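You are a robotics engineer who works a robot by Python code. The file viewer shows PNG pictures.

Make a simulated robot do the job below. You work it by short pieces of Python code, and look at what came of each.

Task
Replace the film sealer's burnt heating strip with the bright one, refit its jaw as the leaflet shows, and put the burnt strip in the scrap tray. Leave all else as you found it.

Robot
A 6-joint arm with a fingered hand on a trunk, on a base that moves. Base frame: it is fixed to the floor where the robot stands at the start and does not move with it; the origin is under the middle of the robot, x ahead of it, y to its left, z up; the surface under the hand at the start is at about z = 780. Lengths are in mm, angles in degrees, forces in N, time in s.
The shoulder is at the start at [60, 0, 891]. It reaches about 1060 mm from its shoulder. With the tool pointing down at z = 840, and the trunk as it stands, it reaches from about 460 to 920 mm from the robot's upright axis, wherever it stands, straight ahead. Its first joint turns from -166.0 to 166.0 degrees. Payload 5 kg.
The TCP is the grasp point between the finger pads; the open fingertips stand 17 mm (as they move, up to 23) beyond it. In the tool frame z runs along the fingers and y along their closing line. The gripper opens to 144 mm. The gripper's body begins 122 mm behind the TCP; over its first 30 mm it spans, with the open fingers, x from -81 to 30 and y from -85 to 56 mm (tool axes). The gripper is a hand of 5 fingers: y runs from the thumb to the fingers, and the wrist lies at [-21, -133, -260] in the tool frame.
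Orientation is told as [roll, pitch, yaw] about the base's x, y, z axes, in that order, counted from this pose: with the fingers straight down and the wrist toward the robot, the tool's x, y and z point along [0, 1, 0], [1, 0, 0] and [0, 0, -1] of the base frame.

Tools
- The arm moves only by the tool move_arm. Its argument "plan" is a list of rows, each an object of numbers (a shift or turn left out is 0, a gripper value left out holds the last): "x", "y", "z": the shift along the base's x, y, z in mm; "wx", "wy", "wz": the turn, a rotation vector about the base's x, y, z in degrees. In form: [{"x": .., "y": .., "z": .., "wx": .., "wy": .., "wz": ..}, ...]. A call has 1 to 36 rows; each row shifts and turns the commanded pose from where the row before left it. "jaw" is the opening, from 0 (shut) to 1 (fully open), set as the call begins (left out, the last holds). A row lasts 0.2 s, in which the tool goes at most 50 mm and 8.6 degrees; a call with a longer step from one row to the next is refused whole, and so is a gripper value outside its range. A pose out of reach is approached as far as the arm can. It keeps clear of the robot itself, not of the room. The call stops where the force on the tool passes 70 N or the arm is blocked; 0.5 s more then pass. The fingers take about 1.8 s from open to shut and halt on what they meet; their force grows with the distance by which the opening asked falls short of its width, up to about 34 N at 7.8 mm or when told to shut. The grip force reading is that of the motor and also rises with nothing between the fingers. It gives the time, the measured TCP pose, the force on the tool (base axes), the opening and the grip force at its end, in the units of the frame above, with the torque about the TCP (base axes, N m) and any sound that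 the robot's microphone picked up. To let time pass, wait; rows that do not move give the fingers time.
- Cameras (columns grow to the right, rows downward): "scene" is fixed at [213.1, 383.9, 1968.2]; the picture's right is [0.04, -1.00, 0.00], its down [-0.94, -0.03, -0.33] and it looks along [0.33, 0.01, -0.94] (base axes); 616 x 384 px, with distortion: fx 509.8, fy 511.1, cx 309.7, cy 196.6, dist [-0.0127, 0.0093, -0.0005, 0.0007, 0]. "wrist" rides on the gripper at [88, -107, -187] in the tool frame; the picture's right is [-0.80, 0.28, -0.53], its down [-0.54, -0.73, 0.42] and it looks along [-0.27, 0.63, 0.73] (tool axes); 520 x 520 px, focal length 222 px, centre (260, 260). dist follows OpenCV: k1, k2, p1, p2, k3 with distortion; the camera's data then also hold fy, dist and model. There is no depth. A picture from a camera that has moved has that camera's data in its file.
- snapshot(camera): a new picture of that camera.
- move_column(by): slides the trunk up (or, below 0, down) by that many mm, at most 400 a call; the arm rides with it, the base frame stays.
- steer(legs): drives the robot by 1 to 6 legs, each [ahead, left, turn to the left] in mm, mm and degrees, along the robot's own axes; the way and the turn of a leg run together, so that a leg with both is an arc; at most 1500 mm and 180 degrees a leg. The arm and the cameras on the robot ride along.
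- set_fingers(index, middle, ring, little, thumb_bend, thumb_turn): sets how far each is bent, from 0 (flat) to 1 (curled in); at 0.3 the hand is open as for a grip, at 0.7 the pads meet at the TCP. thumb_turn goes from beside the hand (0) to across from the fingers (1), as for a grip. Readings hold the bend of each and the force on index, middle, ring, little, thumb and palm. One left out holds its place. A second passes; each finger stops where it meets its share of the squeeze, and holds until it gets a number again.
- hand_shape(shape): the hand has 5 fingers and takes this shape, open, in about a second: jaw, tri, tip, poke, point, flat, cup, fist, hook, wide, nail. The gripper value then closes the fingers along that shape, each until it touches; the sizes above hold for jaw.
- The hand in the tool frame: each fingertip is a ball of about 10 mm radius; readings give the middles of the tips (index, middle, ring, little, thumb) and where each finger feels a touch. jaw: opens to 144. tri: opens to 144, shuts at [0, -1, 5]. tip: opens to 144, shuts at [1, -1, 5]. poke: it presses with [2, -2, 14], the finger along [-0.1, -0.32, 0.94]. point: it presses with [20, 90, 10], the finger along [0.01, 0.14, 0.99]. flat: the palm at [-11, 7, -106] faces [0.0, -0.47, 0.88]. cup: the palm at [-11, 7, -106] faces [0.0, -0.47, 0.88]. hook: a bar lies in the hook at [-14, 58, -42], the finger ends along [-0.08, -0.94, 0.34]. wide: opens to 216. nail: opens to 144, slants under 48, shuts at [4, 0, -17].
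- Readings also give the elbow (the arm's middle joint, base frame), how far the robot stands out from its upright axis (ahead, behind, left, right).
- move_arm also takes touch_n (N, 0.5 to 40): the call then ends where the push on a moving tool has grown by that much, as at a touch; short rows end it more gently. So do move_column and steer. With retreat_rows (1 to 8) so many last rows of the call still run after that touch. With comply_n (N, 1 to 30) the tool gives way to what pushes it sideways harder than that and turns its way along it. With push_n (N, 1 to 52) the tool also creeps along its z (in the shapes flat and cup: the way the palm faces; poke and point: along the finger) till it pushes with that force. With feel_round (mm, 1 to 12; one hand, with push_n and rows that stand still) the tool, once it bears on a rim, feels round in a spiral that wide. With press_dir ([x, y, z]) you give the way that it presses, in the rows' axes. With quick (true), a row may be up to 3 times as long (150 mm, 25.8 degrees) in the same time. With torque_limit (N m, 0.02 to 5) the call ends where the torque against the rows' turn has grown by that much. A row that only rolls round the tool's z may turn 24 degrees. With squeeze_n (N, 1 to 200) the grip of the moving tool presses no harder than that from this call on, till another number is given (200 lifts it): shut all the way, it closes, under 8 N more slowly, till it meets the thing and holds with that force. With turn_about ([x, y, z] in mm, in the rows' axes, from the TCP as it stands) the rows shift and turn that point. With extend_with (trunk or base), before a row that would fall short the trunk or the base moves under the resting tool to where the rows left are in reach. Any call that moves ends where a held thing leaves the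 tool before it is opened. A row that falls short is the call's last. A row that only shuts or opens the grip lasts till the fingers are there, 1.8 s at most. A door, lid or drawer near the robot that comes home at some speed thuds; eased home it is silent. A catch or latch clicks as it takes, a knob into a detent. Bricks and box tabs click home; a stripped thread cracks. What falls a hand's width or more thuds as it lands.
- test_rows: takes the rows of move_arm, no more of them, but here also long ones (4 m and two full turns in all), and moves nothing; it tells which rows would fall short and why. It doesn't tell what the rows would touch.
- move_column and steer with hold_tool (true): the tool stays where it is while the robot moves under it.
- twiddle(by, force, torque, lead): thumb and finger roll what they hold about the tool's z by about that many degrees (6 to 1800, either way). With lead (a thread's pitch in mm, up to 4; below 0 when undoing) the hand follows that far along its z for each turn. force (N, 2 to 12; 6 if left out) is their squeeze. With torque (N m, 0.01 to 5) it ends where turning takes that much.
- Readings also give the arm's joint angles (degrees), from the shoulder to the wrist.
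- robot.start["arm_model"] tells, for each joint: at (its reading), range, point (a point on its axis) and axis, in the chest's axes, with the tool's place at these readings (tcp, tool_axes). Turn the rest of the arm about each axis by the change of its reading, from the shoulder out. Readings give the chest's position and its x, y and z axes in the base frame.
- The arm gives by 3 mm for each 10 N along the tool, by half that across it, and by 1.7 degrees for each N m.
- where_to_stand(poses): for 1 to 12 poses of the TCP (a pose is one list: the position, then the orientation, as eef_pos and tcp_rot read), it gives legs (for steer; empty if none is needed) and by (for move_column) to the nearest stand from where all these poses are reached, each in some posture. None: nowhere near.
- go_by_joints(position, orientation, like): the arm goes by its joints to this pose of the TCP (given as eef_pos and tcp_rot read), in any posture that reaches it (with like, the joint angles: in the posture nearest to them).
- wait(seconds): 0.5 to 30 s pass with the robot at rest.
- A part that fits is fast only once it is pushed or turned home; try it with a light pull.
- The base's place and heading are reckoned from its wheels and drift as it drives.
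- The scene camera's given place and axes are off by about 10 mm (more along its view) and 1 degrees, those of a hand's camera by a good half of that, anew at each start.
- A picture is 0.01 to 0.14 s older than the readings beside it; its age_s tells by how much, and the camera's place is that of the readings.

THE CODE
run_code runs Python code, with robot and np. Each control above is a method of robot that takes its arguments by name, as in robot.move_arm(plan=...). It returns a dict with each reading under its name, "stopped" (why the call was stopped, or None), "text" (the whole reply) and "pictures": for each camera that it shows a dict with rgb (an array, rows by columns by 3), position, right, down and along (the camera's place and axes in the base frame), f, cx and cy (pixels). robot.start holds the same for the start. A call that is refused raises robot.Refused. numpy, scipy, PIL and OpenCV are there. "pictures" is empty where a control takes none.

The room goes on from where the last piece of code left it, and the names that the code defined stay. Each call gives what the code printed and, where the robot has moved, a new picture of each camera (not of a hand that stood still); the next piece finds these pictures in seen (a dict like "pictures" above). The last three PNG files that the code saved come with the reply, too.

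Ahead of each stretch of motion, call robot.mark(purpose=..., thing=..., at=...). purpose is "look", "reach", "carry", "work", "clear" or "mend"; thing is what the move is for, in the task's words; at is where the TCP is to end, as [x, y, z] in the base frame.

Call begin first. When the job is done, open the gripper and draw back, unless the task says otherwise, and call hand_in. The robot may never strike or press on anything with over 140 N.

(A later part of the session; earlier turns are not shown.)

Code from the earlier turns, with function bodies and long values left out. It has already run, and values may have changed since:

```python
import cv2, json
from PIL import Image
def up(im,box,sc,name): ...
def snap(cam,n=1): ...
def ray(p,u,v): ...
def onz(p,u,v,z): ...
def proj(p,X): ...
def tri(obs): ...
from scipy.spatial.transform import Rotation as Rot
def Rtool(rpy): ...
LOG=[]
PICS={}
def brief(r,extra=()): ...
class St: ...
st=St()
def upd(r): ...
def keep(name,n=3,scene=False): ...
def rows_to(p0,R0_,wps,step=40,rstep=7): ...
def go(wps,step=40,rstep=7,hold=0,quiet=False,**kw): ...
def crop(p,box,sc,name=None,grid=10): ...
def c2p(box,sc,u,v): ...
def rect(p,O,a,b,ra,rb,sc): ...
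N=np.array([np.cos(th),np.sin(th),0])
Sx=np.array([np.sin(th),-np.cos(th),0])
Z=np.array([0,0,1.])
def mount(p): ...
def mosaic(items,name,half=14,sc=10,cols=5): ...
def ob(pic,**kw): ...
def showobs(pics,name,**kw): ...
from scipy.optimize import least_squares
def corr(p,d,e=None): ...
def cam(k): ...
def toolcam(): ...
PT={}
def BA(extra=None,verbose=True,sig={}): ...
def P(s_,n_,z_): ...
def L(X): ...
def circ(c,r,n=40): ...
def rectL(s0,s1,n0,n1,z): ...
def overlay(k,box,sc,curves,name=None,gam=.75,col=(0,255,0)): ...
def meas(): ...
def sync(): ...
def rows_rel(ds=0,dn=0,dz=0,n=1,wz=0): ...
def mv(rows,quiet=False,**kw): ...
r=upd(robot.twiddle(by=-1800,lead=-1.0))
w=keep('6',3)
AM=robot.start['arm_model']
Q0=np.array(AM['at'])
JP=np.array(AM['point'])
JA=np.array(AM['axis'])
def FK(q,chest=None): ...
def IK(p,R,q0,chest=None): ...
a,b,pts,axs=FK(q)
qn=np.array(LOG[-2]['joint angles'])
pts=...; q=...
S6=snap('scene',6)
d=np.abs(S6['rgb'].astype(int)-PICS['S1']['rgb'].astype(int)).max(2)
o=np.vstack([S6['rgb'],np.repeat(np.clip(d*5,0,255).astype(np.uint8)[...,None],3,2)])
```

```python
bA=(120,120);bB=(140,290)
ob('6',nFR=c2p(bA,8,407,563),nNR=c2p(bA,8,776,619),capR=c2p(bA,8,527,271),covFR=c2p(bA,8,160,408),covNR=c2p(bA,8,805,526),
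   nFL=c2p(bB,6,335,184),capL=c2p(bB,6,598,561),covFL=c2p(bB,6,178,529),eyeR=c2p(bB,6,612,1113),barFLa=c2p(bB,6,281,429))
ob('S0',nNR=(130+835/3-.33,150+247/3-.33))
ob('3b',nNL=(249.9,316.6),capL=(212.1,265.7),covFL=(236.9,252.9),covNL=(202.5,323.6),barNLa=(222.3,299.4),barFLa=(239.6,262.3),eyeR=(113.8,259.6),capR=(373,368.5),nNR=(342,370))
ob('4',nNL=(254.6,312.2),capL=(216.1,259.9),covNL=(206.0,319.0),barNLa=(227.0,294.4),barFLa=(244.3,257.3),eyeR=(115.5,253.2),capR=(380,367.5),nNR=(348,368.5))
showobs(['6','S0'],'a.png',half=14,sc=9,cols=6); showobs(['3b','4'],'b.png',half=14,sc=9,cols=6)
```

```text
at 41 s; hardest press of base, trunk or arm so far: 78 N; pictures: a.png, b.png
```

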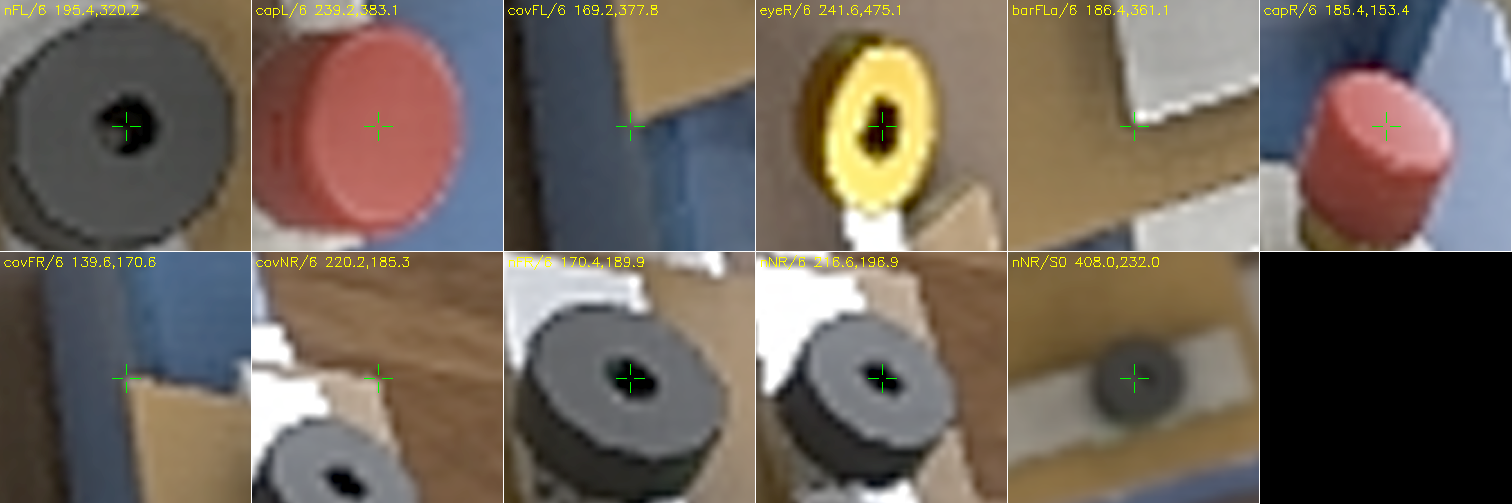

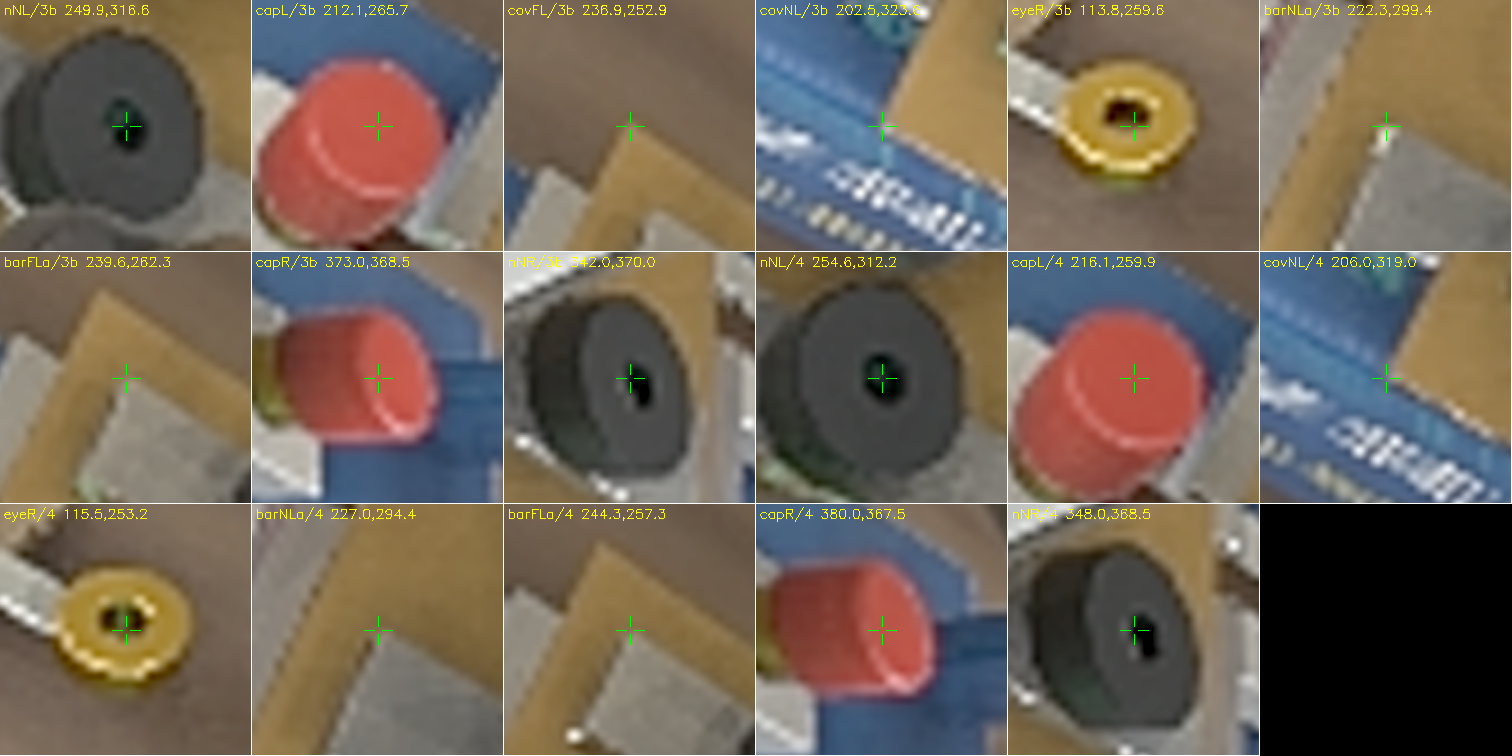

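```python
ob('6',nFL=(195.5,320.0),capL=(239.3,383.1),eyeR=(241.5,475.3),covFL=(169.3,377.8),capR=(185.5,153.2),nNR=(216.5,196.9),nFR=(170.4,189.8))
ob('S0',nNR=(408.4,232.1))
ob('3b',eyeR=(113.1,258.4),capR=(374.3,368.4),nNR=(342.7,370.3),capL=(212.0,265.8))
ob('4',eyeR=(115.2,252.3),capR=(380.4,367.4),nNR=(348.8,369.1),nNL=(254.7,312.1),capL=(216.1,259.7))
TIP=[('2',0,(258.9,290.0)),('1',0,(259.6,288.6)),('3b',0,(257.6,292.2)),('6',0,(257.6,294.3))]
def ex():
    return [(PT['covNL'][2]-856)/1.0,(PT['nFR'][2]-PT['nFL'][2])/.3,(PT['nNR'][2]-PT['nNL'][2])/.3,(PT['covFR'][2]-PT['covFL'][2])/.3,(PT['covNR'][2]-PT['covNL'][2])/.3]
SIG=dict(shelfR=1,leafRB=1,g1=.6,g2=.6,g3=.6)
BA(extra=ex,sig=SIG)
print(toolcam()['position'])
print(np.array([mount(PICS[k])[0] for k in PICS if k[0]!='S']).mean(0))
```

```text
cost 35.172994883705165 w [ 5.61 -3.02  0.58  0.14  0.37 -0.24] [0.82 0.89 1.31 0.19 0.18 0.25] s [-3.6  -0.89 -3.22 -0.25  0.01 -0.25]
0 [ 0.32 -0.44  0.13 -0.06 -0.06 -0.02]
1 [-0.58  0.53  0.02  0.07  0.04  0.01]
2 [ 0.76 -0.04  0.15  0.03  0.02 -0.  ]
3b [ 0.5  -0.71 -0.53 -0.02 -0.03  0.03]
4 [-1.52  0.52  0.13 -0.06  0.01  0.09]
6 [-0.02  0.08  0.08  0.01 -0.03 -0.1 ]
nFL [523.7 327.2 875.2] sn -154.6 597.8 [0.5 0.5 0.8] {'0': [-0.1, -0.2], '1': [0.1, 0.0], 'S1': [-0.1, 0.1], '6': [0.0, -0.1]}
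nNL [471.9 310.9 875.2] sn -154.6 543.5 [0.4 0.4 0.8] {'0': [0.1, -0.0], '1': [0.0, -0.1], '2': [0.1, 0.1], 'S1': [-0.1, 0.1], '3b': [-0.1, -0.1], '4': [0.0, 0.0]}
capL [480.  376.1 875.3] sn -214.4 570.9 [0.5 0.5 0.8] {'0': [-0.2, 0.5], '1': [0.2, -0.3], '2': [0.1, -0.3], 'S1': [-0.2, 0.0], '6': [-0.1, 0.0], '3b': [-0.1, 0.2], '4': [-0.0, 0.2]}
covFL [533.8 370.4 855.7] sn -192.8 620.5 [0.6 0.6 0.8] {'0': [0.1, 0.1], '1': [-0.1, -0.2], '2': [-0.3, -0.0], 'S1': [0.1, 0.1], '6': [-0.0, -0.4], '3b': [-0.1, -0.4]}
covNL [438.8 339.6 855.8] sn -191.9 520.6 [0.4 0.4 0.8] {'0': [-0.1, -0.2], '1': [-0.2, 0.6], '2': [0.1, -0.3], 'S1': [0.2, -0.0], '3b': [-0.1, 0.1], '4': [0.1, -0.1]}
eyeR [437.7 457.1 804.9] sn -304.4 554.9 [0.9 0.8 1. ] {'0': [0.2, 0.0], '1': [-0.1, -0.1], '2': [-0.1, 0.2], 'S1': [-0.0, -0.3], '6': [0.0, 0.1], '3b': [0.3, 0.2], '4': [-0.3, -0.2]}
barNLa [471.1 342.3 860.2] sn -184.8 552.3 [0.5 0.4 0.9] {'0': [0.2, -0.1], '1': [-0.6, 0.1], '2': [0.1, 0.1], '3b': [0.4, -0.1], '4': [-0.2, -0.0]}
barFLa [522.8 358.7 860.2] sn -184.9 606.5 [0.6 0.5 0.8] {'0': [0.1, -0.1], '1': [0.2, 0.0], '2': [0.2, 0.0], '6': [0.0, 0.3], '3b': [0.1, 0.1], '4': [-0.3, 0.1]}
capR [558.7 128.5 875.2] sn 45.5 571.5 [1.2 1.2 0.8] {'2': [-0.2, 0.1], 'S1': [0.2, 0.0], '6': [0.1, -0.0], '3b': [-0.1, -0.2], '4': [0.3, -0.1]}
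covFR [599.2 165.1 855.6] sn 22.8 621.2 [1.2 1.3 0.8] {'S1': [-0.4, 0.2], '6': [0.0, -0.2]}
covNR [504.2 134.6 855.9] sn 23.3 521.3 [1.2 1.2 0.8] {'S1': [0.2, 0.1], '6': [-0.1, 0.2]}
nFR [566.1 194.5 875.2] sn -15.3 598.3 [1.  1.  0.9] {'S1': [0.0, -0.0], '6': [0.0, 0.0]}
shelfR [ 641.2  116.3 1182. ] sn 81.9 646.5 [2.7 2.6 1.9] {'S1': [-0.1, -0.1], '0': [0.1, 0.2]}
leafRB [ 638.7  133.3 1188.5] sn 64.9 649.2 [2.7 2.5 1.8] {'S1': [-0.0, -0.0], '0': [0.0, 0.0]}
g1 [ 608.3  238.9 1194.4] sn -45.0 652.0 [2.1 1.8 1.4] {'S1': [0.1, 0.1], '0': [-0.0, -0.1]}
g2 [ 578.2  333.7 1194. ] sn -144.4 651.8 [2.1 1.4 1.4] {'S1': [-0.3, -0.1], '0': [0.1, 0.1]}
g3 [ 547.7  429.8 1193.7] sn -245.2 651.6 [2.2 1.2 1.3] {'S1': [0.1, 0.0], '0': [-0.0, -0.0]}
nNR [514.8 178.3 875.3] sn -15.3 544.6 [0.9 0.9 0.8] {'6': [0.0, 0.1], 'S0': [0.1, -0.3], '3b': [-0.2, 0.2], '4': [0.1, -0.1]}
[array([ 0.2, -1.1]), array([-0.2,  0.1]), array([ 0.2, -0.2]), array([-0.3,  0.6])]
[  85.01602819 -102.55333078 -190.74166725]
[  88.1     -106.7675  -186.87375]
at 41 s; hardest press of base, trunk or arm so far: 78 N; pictures: none, as the robot has not moved
```

```python
NUT=dict(NL=(-154.7,543.7),FL=(-154.9,597.8),NR=(-15.0,544.4),FR=(-15.2,598.4)); CAP=dict(L=(-214.6,570.8),R=(45.3,571.5))
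def model(zb=860.2):
    cs=[]
    for k,(a,b) in NUT.items(): cs+=[circ((a,b,875.2),11),circ((a,b,865.2),11)]
    for n_ in (544,598): cs+=[rectL(-184.9,15.1,n_-9,n_+9,zb)]
    for a,b in CAP.values(): cs+=[circ((a,b,875.3),9),circ((a,b,860.3),9)]
    return cs
overlay('6',(135,140,275,275),10,model(),'a.png');overlay('6',(160,260,280,400),10,model(),'b.png');
overlay('S0',(370,190,440,250),16,model(),'c.png');
```

```text
at 41 s; hardest press of base, trunk or arm so far: 78 N; pictures: a.png, b.png, c.png
```

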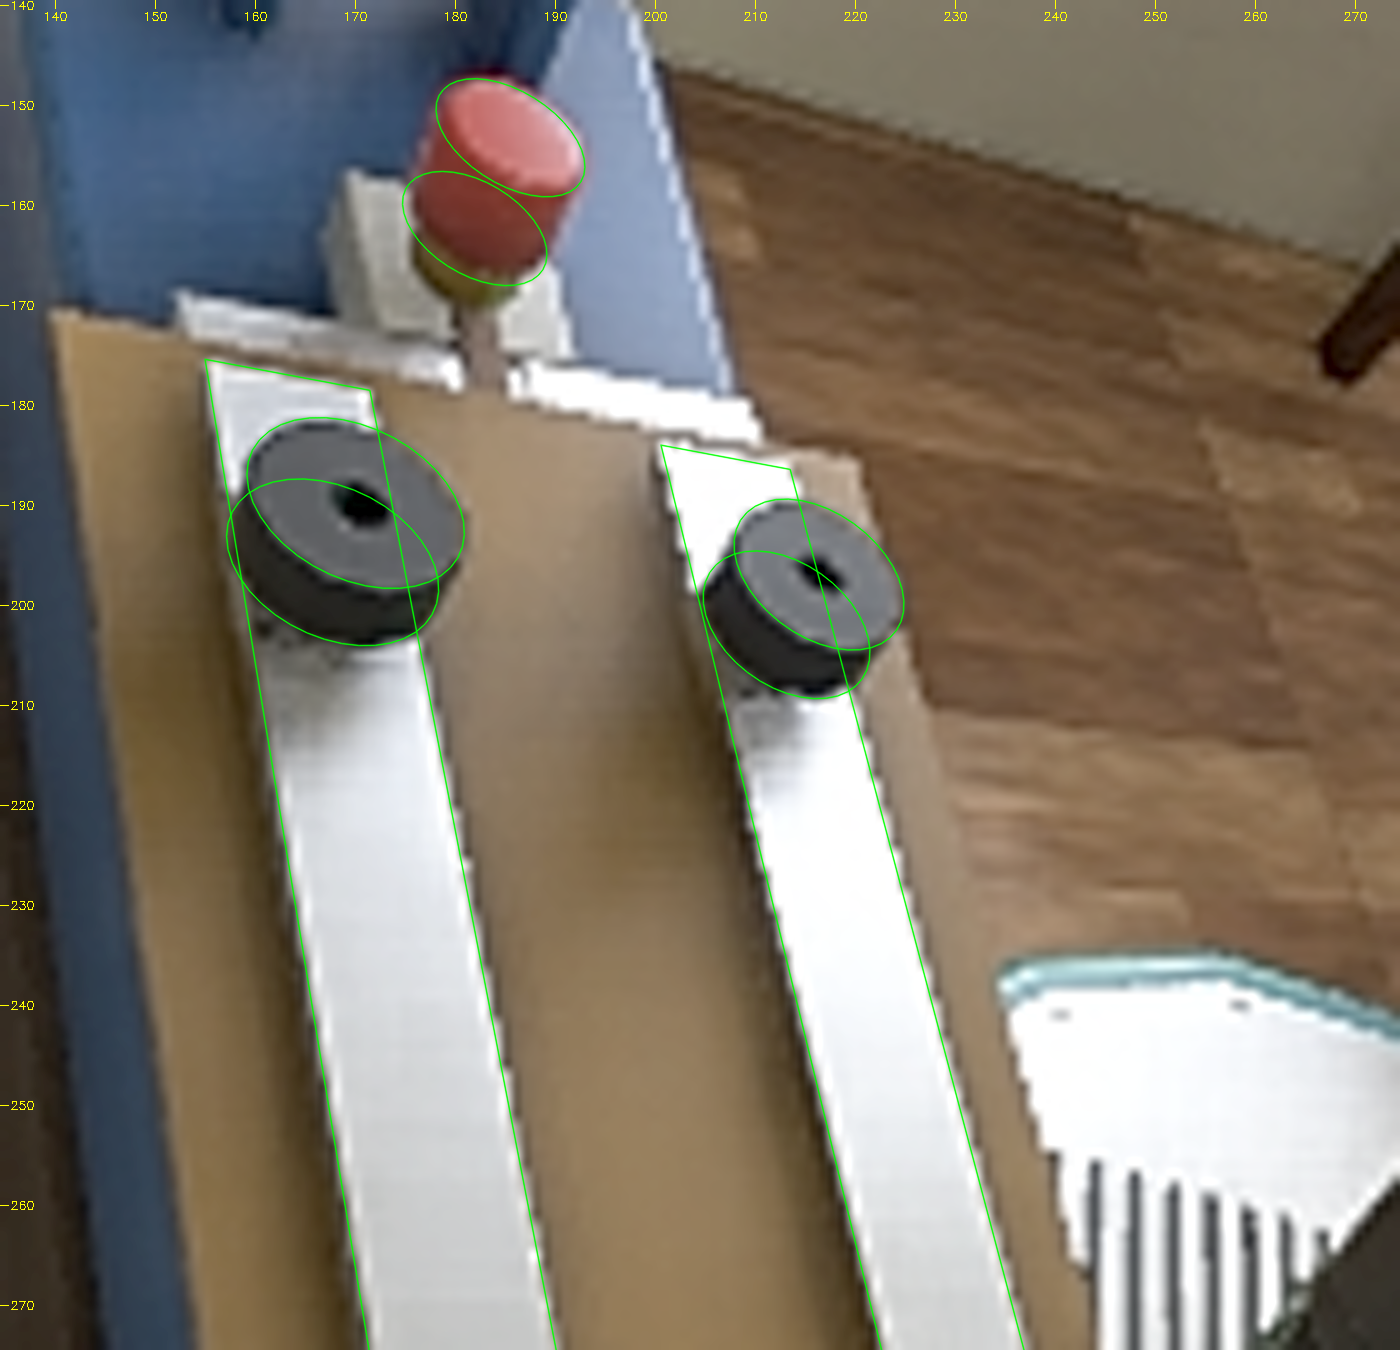

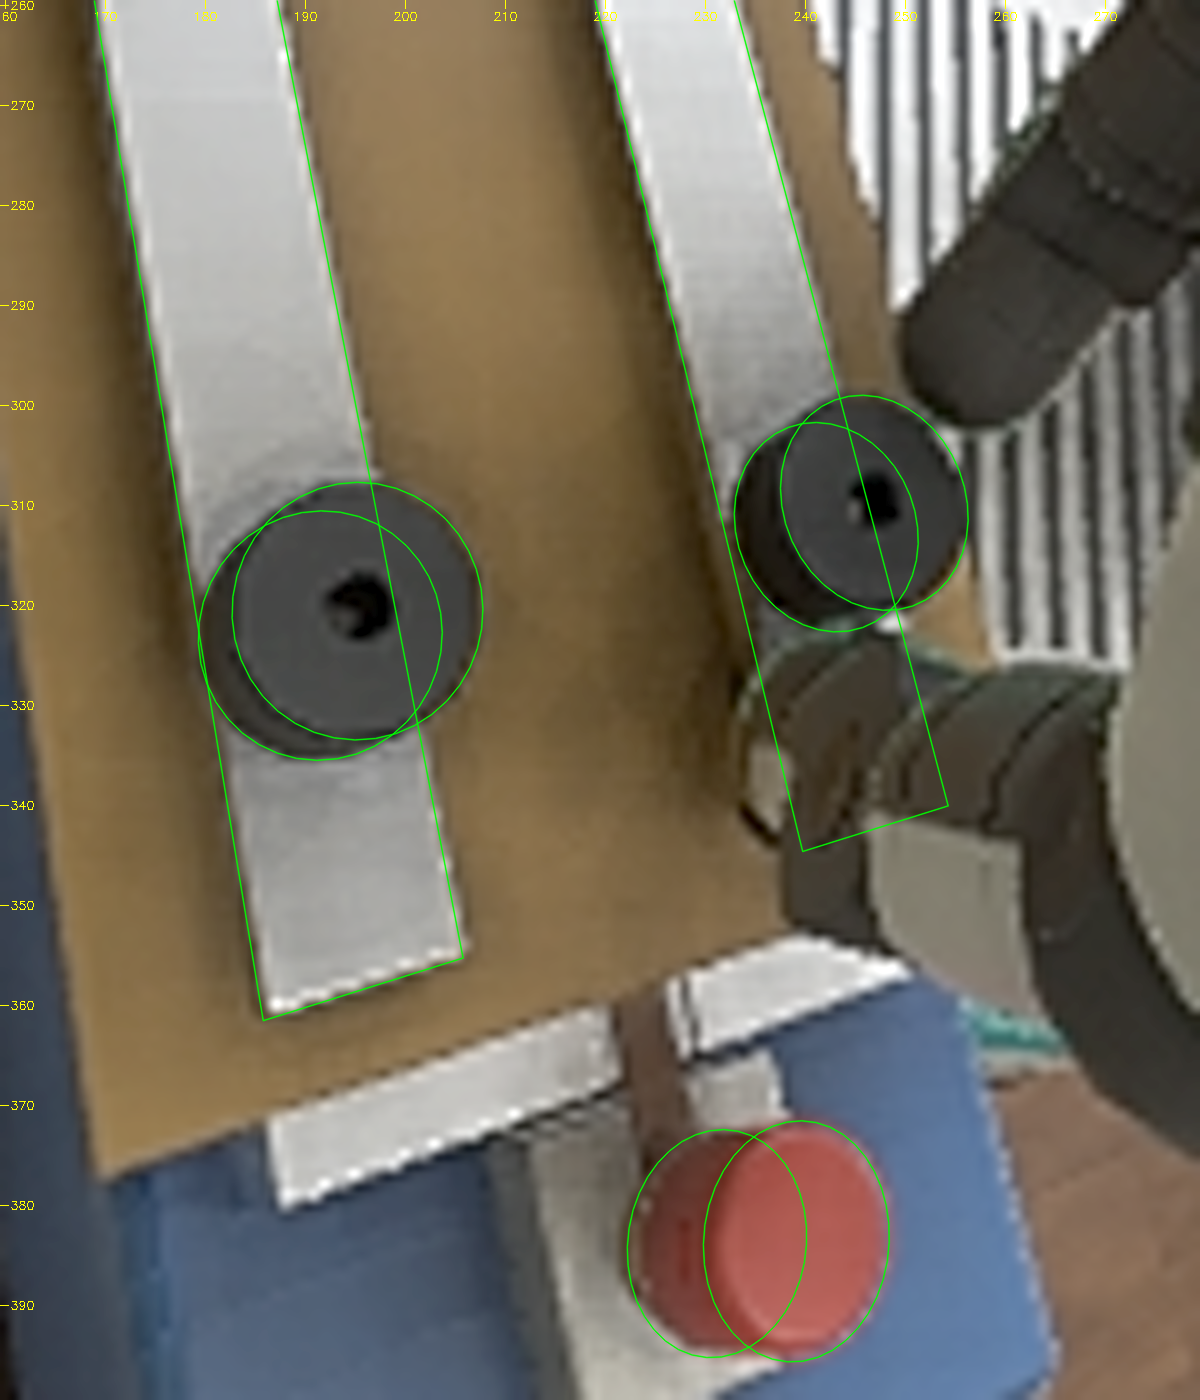

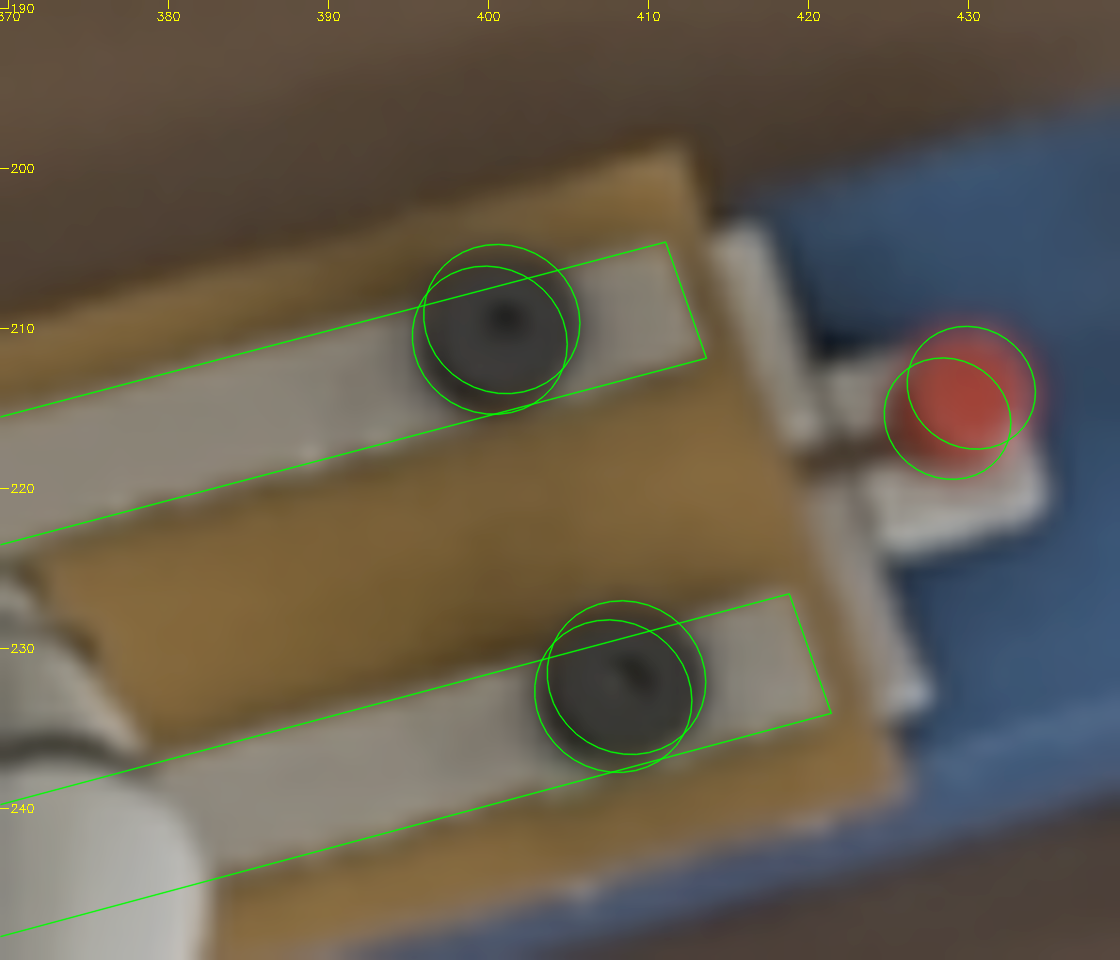

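```python
YAW=17.6
sync()
robot.mark(purpose='mend',thing='near left jaw nut',at=P(*NUT['NL'],878).round().tolist())
c=np.array(NUT['NL']); l=L(st.p)
r=go([(P(l[0]+1,l[1]+2.5,877.3),YAW-121),(P(c[0],c[1],878.2),YAW-113),(P(c[0],c[1],878.0),YAW-100)],rstep=8.5,jaw=0.23,hold=1)
print(r['text']); print(L(meas()))
w=keep('7',3); print(mount(w)[0])
overlay('7',(160,260,280,400),9,model(),'b.png');
```

```text
{'stopped': None, 't': 43.1, 'eef_pos': [472.7, 309.5, 878.1], 'tcp_rot': [0.1, -0.1, -82.2], 'wrist_force': [-0.1, 0.1, 0.4], 'moment': [0.02, -0.01, -0.02], 'opening': 36.1, 'finger_force': 0.1, 'finger forces': [0.0, 0.0, 0.1, 0.0, 0.0, 0.0]}
   + joints allow a turn about the tool's z of [50.0, -110.0]
   + hardest press of base, trunk or arm so far 78 N
   + stops so far 1
t: 43.1
eef_pos: [472.7, 309.5, 878.1]
tcp_rot: [0.1, -0.1, -82.2]
wrist_force: [-0.1, 0.1, 0.4]
moment: [0.02, -0.01, -0.02]
opening: 36.1
finger_force: 0.1
shape: tip
bend: [0.61, 0.93, 0.95, 0.96, 0.6, 1.0]
finger forces: [0.0, 0.0, 0.1, 0.0, 0.0, 0.0]
fingertips: [[0.5, 26.1, 4.4], [-11.7, -4.5, -66.7], [-34.6, -11.1, -77.9], [-52.3, -11.2, -88.0], [0.0, -28.4, 4.3]]
joint angles: [-49.7, 21.8, 0.0, 82.8, -71.5, 125.7, 88.8]
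elbow: [167.9, 128.5, 1206.0]
joints allow a turn about the tool's z of: [50.0, -110.0]
trunk travel left (down, up): [-300.0, 290.0]
robot x, y, heading: [-2.8, -1.6, -0.1]
stands out: [558.0, 319.0, 498.0, 319.0]
chest position: [0.2, 1.5, 889.4]
chest axes: [[1.0, -0.0011, -0.0007], [0.0011, 1.0, -0.0015], [0.0007, 0.0015, 1.0]]
hardest press of base, trunk or arm so far: 78 N
stops so far: 1
[-153.03176483  543.89044757  878.1       ]
[  87.69 -109.13 -187.34]
at 43 s; hardest press of base, trunk or arm so far: 78 N; pictures: scene, wrist, b.png
```

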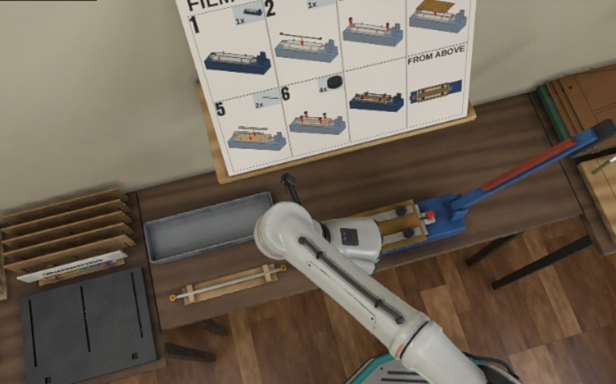

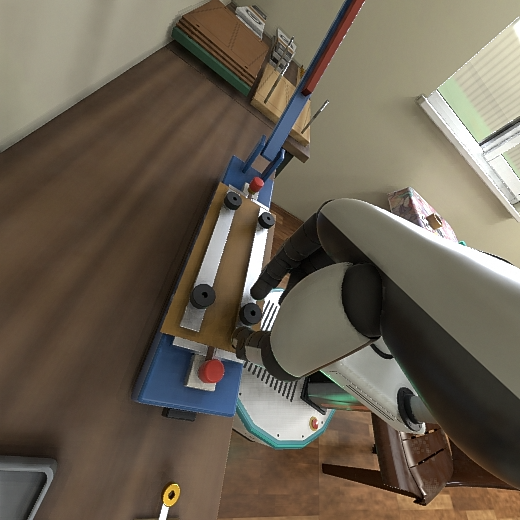

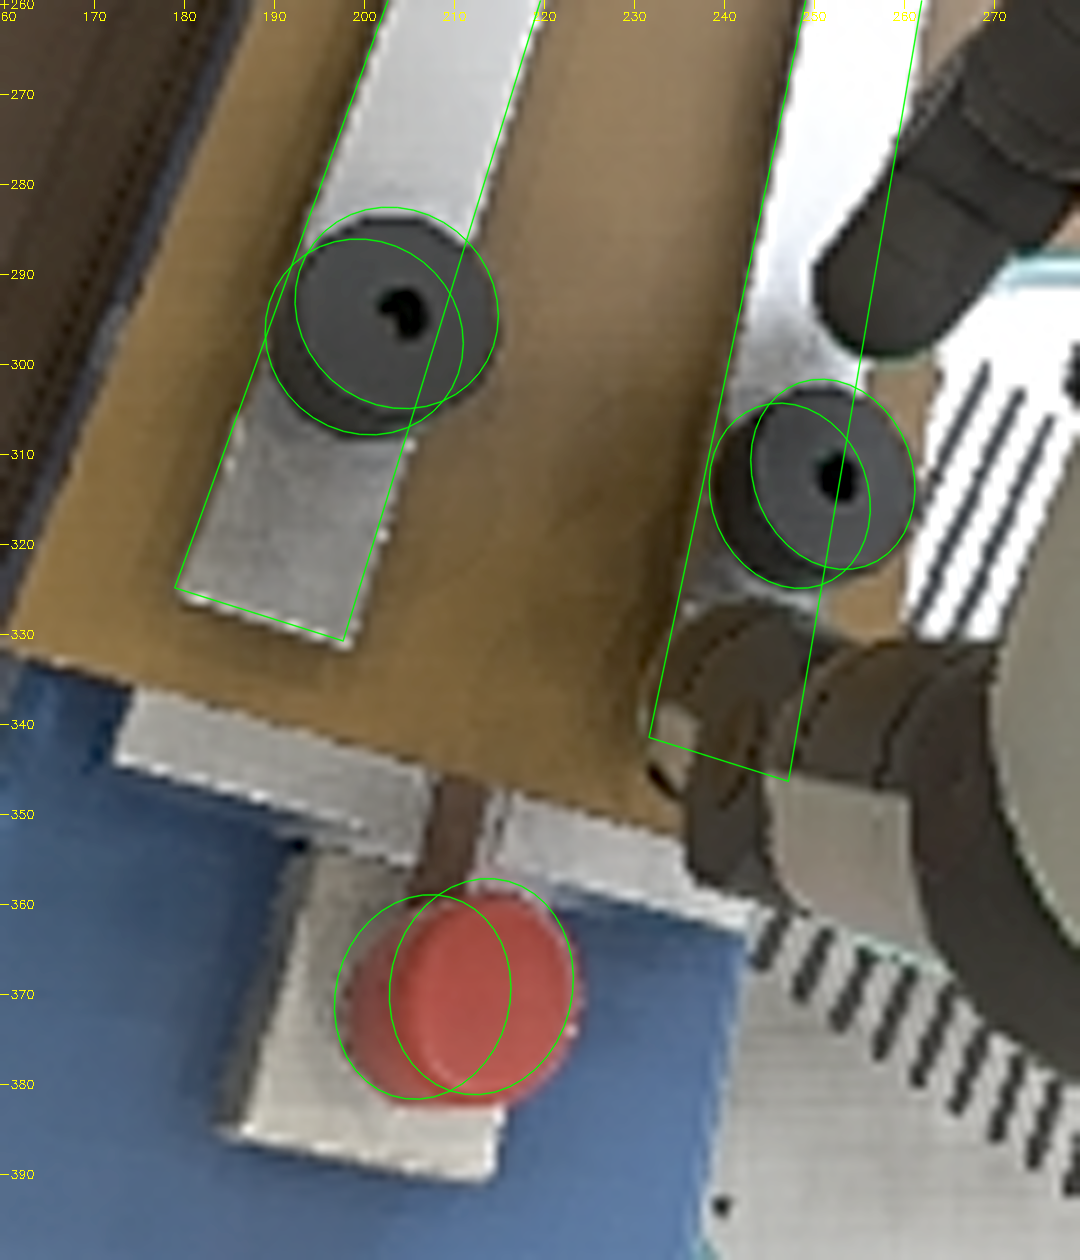

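```python
def brief(r,extra=()):
    print('t',r['t'],'L',L(r['eef_pos']).round(1),'rot',r['tcp_rot'],'F',L(r.get('mean force',r['wrist_force'])).round(1),'M',L(r['moment']).round(2),'open',r['opening'],'ff',r['finger forces'][0],r['finger forces'][4],'tips',r['fingertips'][0],r['fingertips'][4])
    if r['stopped']: print('   STOP',r['stopped'])
    for k in r:
        if k not in robot.start and k not in ('pictures','text','mean force',"joints allow a turn about the tool's z of",'stops so far') and not k.startswith('stopped'):
            if k.startswith('hardest') and str(r[k]).startswith('78'): continue
            print('   +',k,r[k])
def mv(rows,quiet=False,**kw):
    r=upd(robot.move_arm(plan=rows,**kw))
    if not quiet: brief(r)
    return r
robot.mark(purpose='work',thing='near left jaw nut',at=P(*NUT['NL'],879).round().tolist())
r=mv([dict(x=0.)],jaw=0,squeeze_n=14)
w=keep('8',2)
overlay('8',(200,270,300,360),10,model(),'b.png');
```

```text
t 44.6 L [-152.8  543.3  878.2] rot [0.2, -0.1, -82.4] F [ 0.5 -0.1  0. ] M [ 0.   -0.03  0.03] open 21.1 ff 4.9 4.3 tips [1.3, 18.3, 5.0] [-0.1, -20.7, 3.9]
   + touch [[0.5, 10.6, 4.9], None, None, None, [1.6, -12.1, 4.7]]
at 45 s; hardest press of base, trunk or arm so far: 78 N; pictures: scene, wrist, b.png
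```

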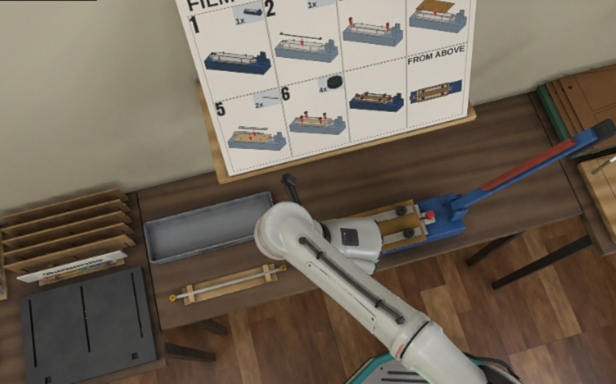

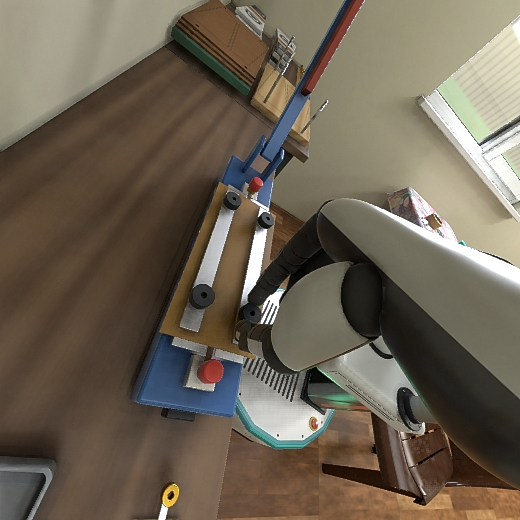

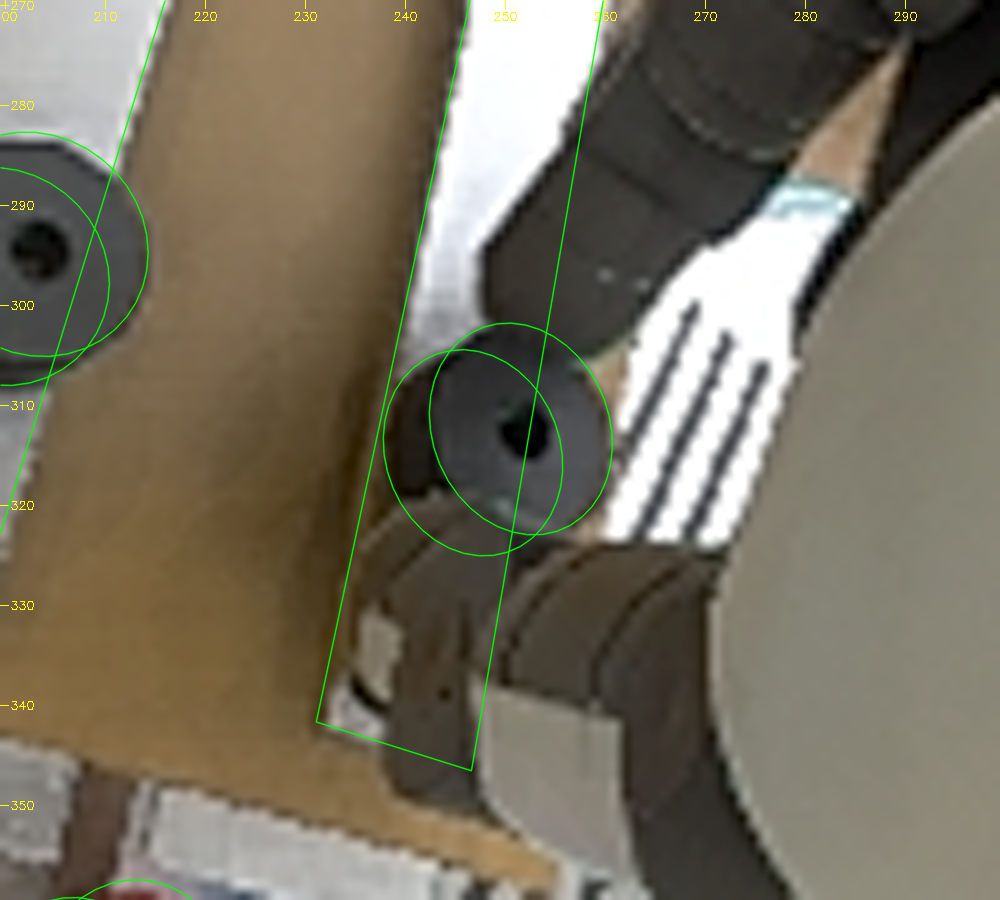

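```python
def turn(deg,dz=0,per=12,ds=0,dn=0):
    n=int(np.ceil(abs(deg)/per-1e-6)); return rows_rel(ds,dn,dz,n,deg)
def book(rows):
    for q in rows:
        st.p=st.p+[q.get('x',0),q.get('y',0),q.get('z',0)]
        st.R=Rot.from_rotvec([q.get('wx',0),q.get('wy',0),q.get('wz',0)],degrees=True).as_matrix()@st.R
def mv(rows,quiet=False,**kw):
    r=upd(robot.move_arm(plan=rows,**kw)); book(rows)
    if not quiet or r['stopped']: brief(r)
    return r
def phi(): 
    y=st.R[:,1]; return (np.degrees(np.arctan2(y[1],y[0]))-YAW+180)%360-180
r=mv([dict(x=0.)]+turn(180,0.3,12))
w=keep('9',2); print(mount(w)[0], r['joint angles'], phi())
overlay('9',(200,260,300,360),10,model(),'b.png');
```

```text
t 48.5 L [-153.6  542.8  878.7] rot [-0.3, 0.1, 97.3] F [-0.6 -1.3  2.2] M [-0.01  0.   -0.02] open 19.6 ff 12.0 11.7 tips [1.3, 18.3, 5.0] [1.2, -19.3, 3.1]
   + touch [[1.0, 11.4, 4.9], None, None, None, [1.4, -11.5, 4.4]]
[  85.16 -106.95 -187.66] [-22.0, 7.0, 0.0, 102.1, 17.5, 77.8, -112.6] 80.0
at 48 s; hardest press of base, trunk or arm so far: 78 N; pictures: scene, wrist, b.png
```

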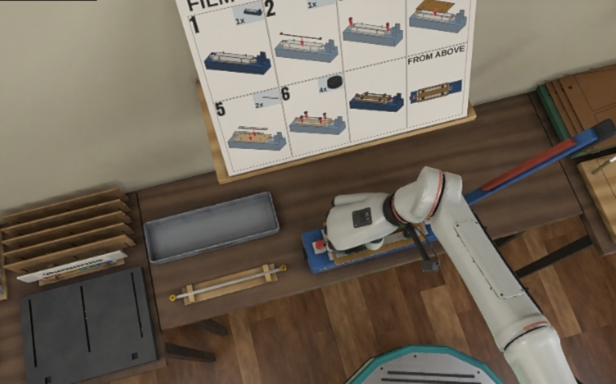

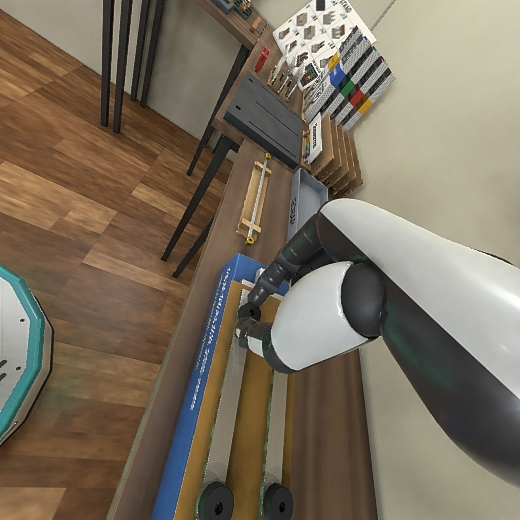

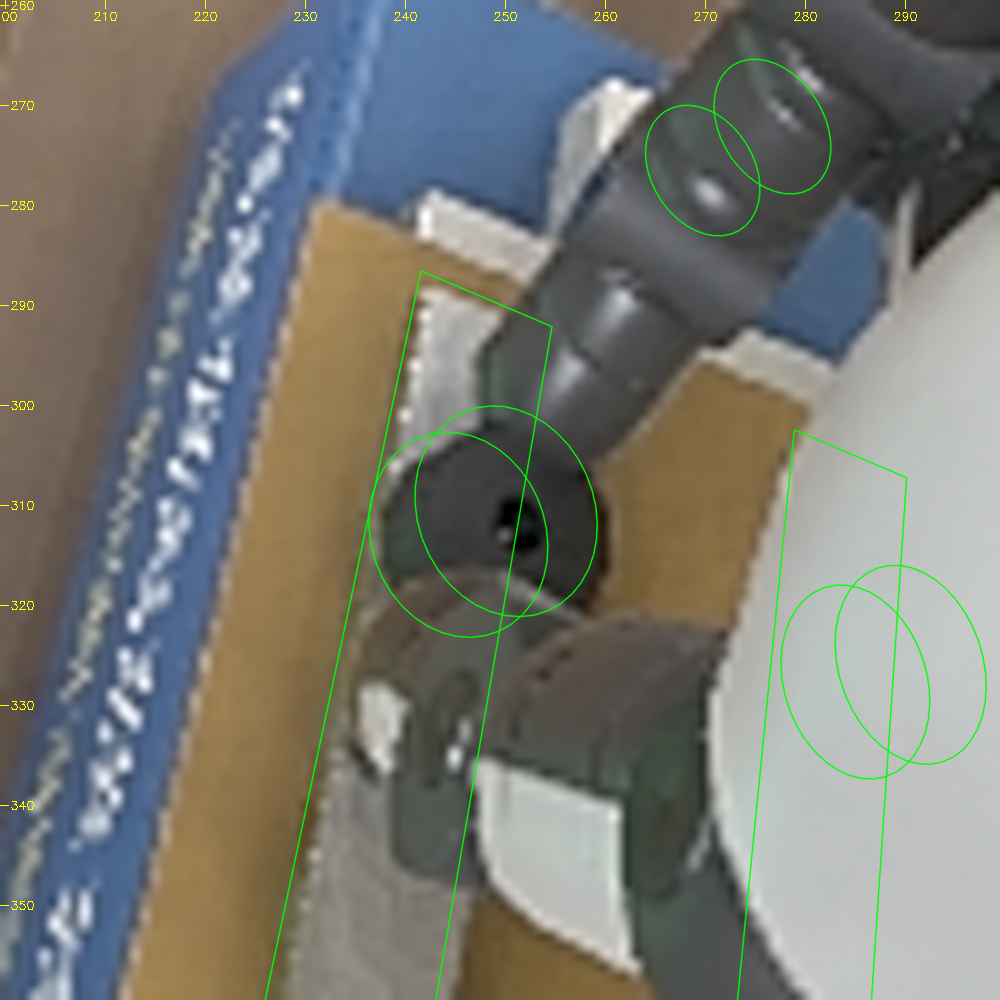

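```python
Z0=[dict(x=0.)]
def back(deg,dz=0,jaw=0.22,per=20,**kw): return mv(Z0+turn(deg,dz,per),jaw=jaw,**kw)
def stroke(deg,dz,per=12,sq=14,**kw): return mv(Z0+turn(deg,dz,per)+Z0*2,jaw=0,squeeze_n=sq,**kw)
r=back(-180,-0.2)
r=stroke(180,1.6)
w=keep('10',2)
if L(r['mean force'])[2]<-1.5:
    r=back(-180,-1.3)
    r=stroke(180,1.6)
    w=keep('11',2)
print(L(st.p))
overlay('11' if '11' in PICS else '10',(200,260,300,360),10,model(),'b.png');
```

```text
t 52.7 L [-153.9  542.5  878.2] rot [-0.1, 0.1, -82.4] F [ 0.7  0.7 -0.6] M [ 0.03 -0.01 -0.02] open 32.0 ff 0.0 0.1 tips [-0.1, 26.0, 6.5] [0.5, -26.6, 3.7]
t 57.4 L [-154.1  544.   879.2] rot [-0.3, -0.1, 97.7] F [0.8 0.2 0.3] M [ 0.   -0.03  0.02] open 17.8 ff 11.9 12.5 tips [1.1, 17.3, 6.2] [-0.6, -18.5, 4.0]
   + touch [[0.9, 10.1, 6.1], None, None, None, [0.3, -10.7, 5.6]]
[-154.7  543.7  879.7]
at 57 s; hardest press of base, trunk or arm so far: 78 N; pictures: scene, wrist, b.png
```

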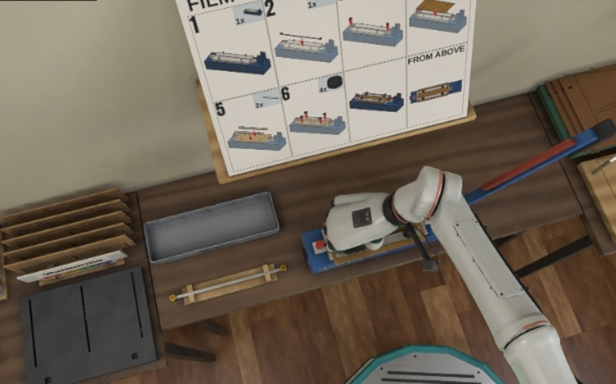

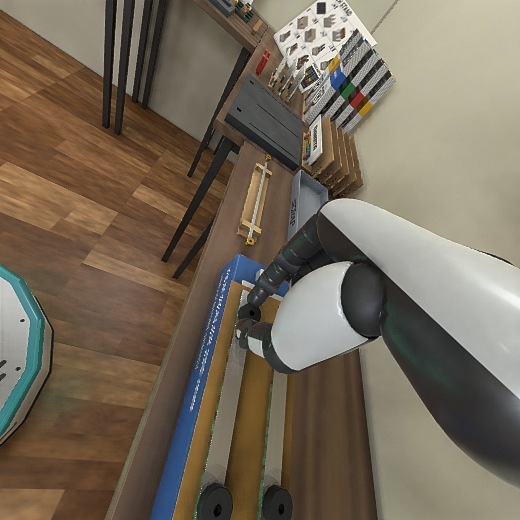

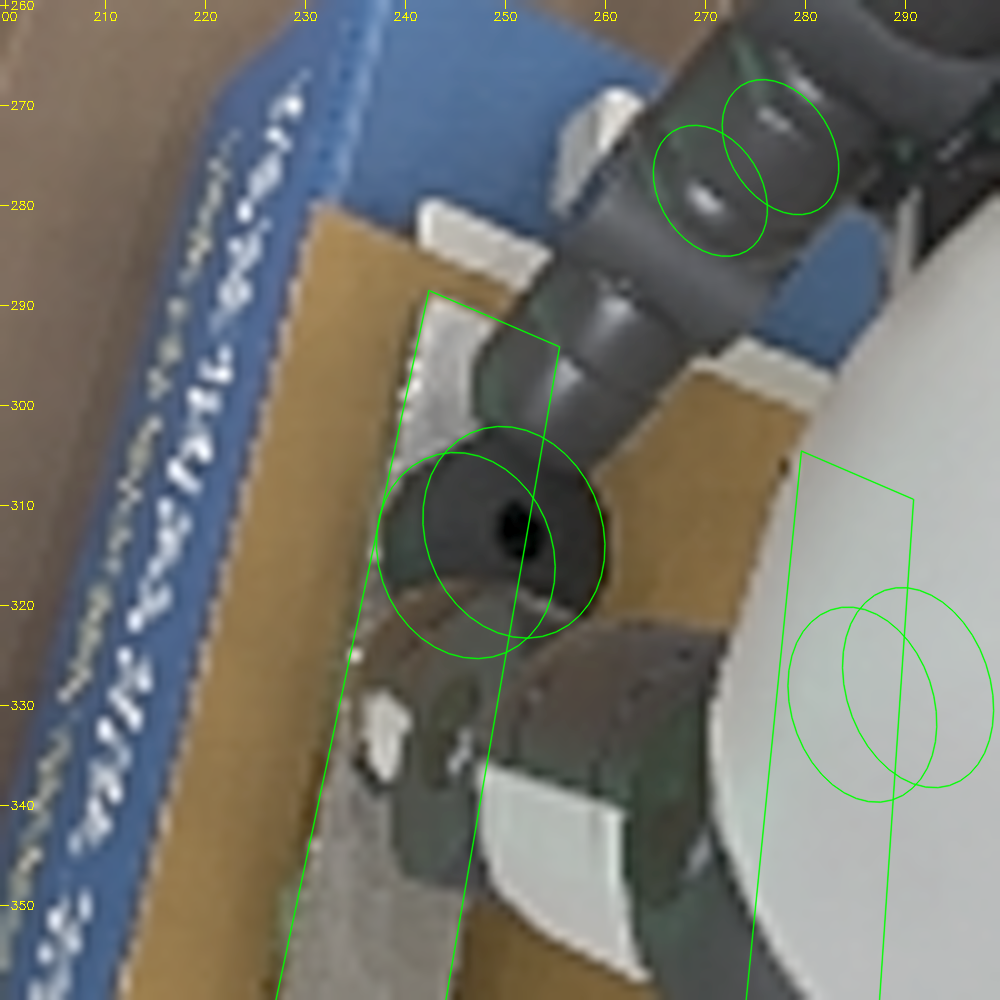

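```python
from scipy.ndimage import map_coordinates, gaussian_filter
# sealer frame: a along the jaw, b across, origin at the jaw's centre
G=dict(cs=-84.9,cn=571.1,rot=0.15,nutA=70.,nutB=27.,nutR=11.,nutT=875.2,nutH=10.,capA=130.,capR=9.,capT=875.3,capH=14.,
       covA=107.6,covB=50.,covZ=855.8,barA=100.,barW=9.,barZ=860.2,blA0=-170.,blA1=215.,blB=45.,blZ=838.,
       wbA0=117.,wbA1=144.,wbB=14.,wbZ=852.,jA=116.,jB=37.,jZ=854.5,tabZ=780.)
def SP(a,b,z,g=None):
    g=g or G; t=np.radians(g['rot']); a=np.asarray(a,float);b=np.asarray(b,float);z=np.asarray(z,float)
    s_=g['cs']+a*np.cos(t)-b*np.sin(t); n_=g['cn']+a*np.sin(t)+b*np.cos(t)
    s_,n_,z=np.broadcast_arrays(s_,n_,z)
    return s_[...,None]*Sx+n_[...,None]*N+z[...,None]*Z
def SL(X,g=None):
    g=g or G; X=np.asarray(X,float); t=np.radians(g['rot']); s_=X@Sx-g['cs']; n_=X@N-g['cn']
    return np.stack([s_*np.cos(t)+n_*np.sin(t),-s_*np.sin(t)+n_*np.cos(t),X[...,2]],-1)
def srect(a0,a1,b0,b1,z): return SP([a0,a1,a1,a0,a0],[b0,b0,b1,b1,b0],z)
def scirc(a,b,z,r,n=40):
    t=np.linspace(0,2*np.pi,n); return SP(a+r*np.cos(t),b+r*np.sin(t),z)
def fixedmodel():
    g=G
    return [srect(g['blA0'],g['blA1'],-g['blB'],g['blB'],g['blZ']),srect(g['wbA0'],g['wbA1'],-g['wbB'],g['wbB'],g['wbZ']),srect(-g['wbA1'],-g['wbA0'],-g['wbB'],g['wbB'],g['wbZ']),srect(-g['jA'],g['jA'],-g['jB'],g['jB'],g['jZ']),srect(g['blA0'],g['blA1'],-g['blB'],g['blB'],g['tabZ'])]
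bC=(160,260)
def T(*o): 
    X,e=tri([(cam(q),*uv) for q,uv in o]); print(SL(X).round(1),e)
T(('6',c2p(bB,6,258,916)),('2',(193.5,238.7)),('S1',(301,233)))       # blue far-left top
T(('6',c2p(bB,6,755,645)),('2',(157,293.5)),('S1',(311.5,268.5)))     # blue near-left top
T(('6',c2p(bA,8,125,15)),('S1',(451.5,192.5)))                          # blue far-right top
T(('6',c2p(bA,8,627,160)),('2',(377.6,412.8)),('S1',(465,227)))       # blue near-right top
T(('6',c2p(bB,6,475,692)),('2',(196.2,258.2)),('7',c2p(bC,9,238,1133)))  # white far-left top
T(('7',c2p(bC,9,495,1180)),('2',(185.5,275.0)))  # white near-left top
T(('6',c2p(bB,6,287,547)),('2',(224,256.2)),('7',c2p(bC,9,115,765)))  # jaw far-left top
T(('6',c2p(bB,6,668,403)),('2',(198.6,304.2)))  # jaw near-left top
T(('0',(178.7,318.2)),('1',(144.1,309.8)),('2',(147.8,306.8)),('S1',(312.5,274)))  # blue near-left bottom
T(('6',c2p(bB,6,160,852)),('7',(134.5,402)))
```

```text
[-158.9   43.1  839.9] [array([0. , 0.7]), array([-0.3,  0.1]), array([ 0.3, -0.2])]
[-157.6  -43.2  840.9] [array([-0.2,  0. ]), array([-0.3, -0.7]), array([0.4, 0.2])]
[207.1  43.5 840.2] [array([-0.4, -0.4]), array([-0.1,  0.2])]
[207.4 -43.  841.1] [array([-0.2,  0.3]), array([0.5, 0.5]), array([-0.1, -0.1])]
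[-143.1   12.1  852.4] [array([0.3, 0.5]), array([-0.2,  0. ]), array([-0.1, -0.9])]
[-143.   -14.4  853.3] [array([ 0.1, -0.2]), array([-0.2, -0.1])]
[-115.3   35.4  854.9] [array([0.7, 0.2]), array([-0.4, -0. ]), array([-0.3, -1.1])]
[-114.2  -34.4  848.2] [array([-0. , -0.9]), array([-0.6, -0.5])]
[-157.6  -45.5  791.5] [array([0.3, 0.4]), array([0.2, 0.2]), array([-0.2,  0.1]), array([-0.5, -0.3])]
[-162.8   36.   758.7] [array([ 1.6, -1.4]), array([-1.9,  0.4])]
at 57 s; hardest press of base, trunk or arm so far: 78 N; pictures: none, as the robot has not moved
```

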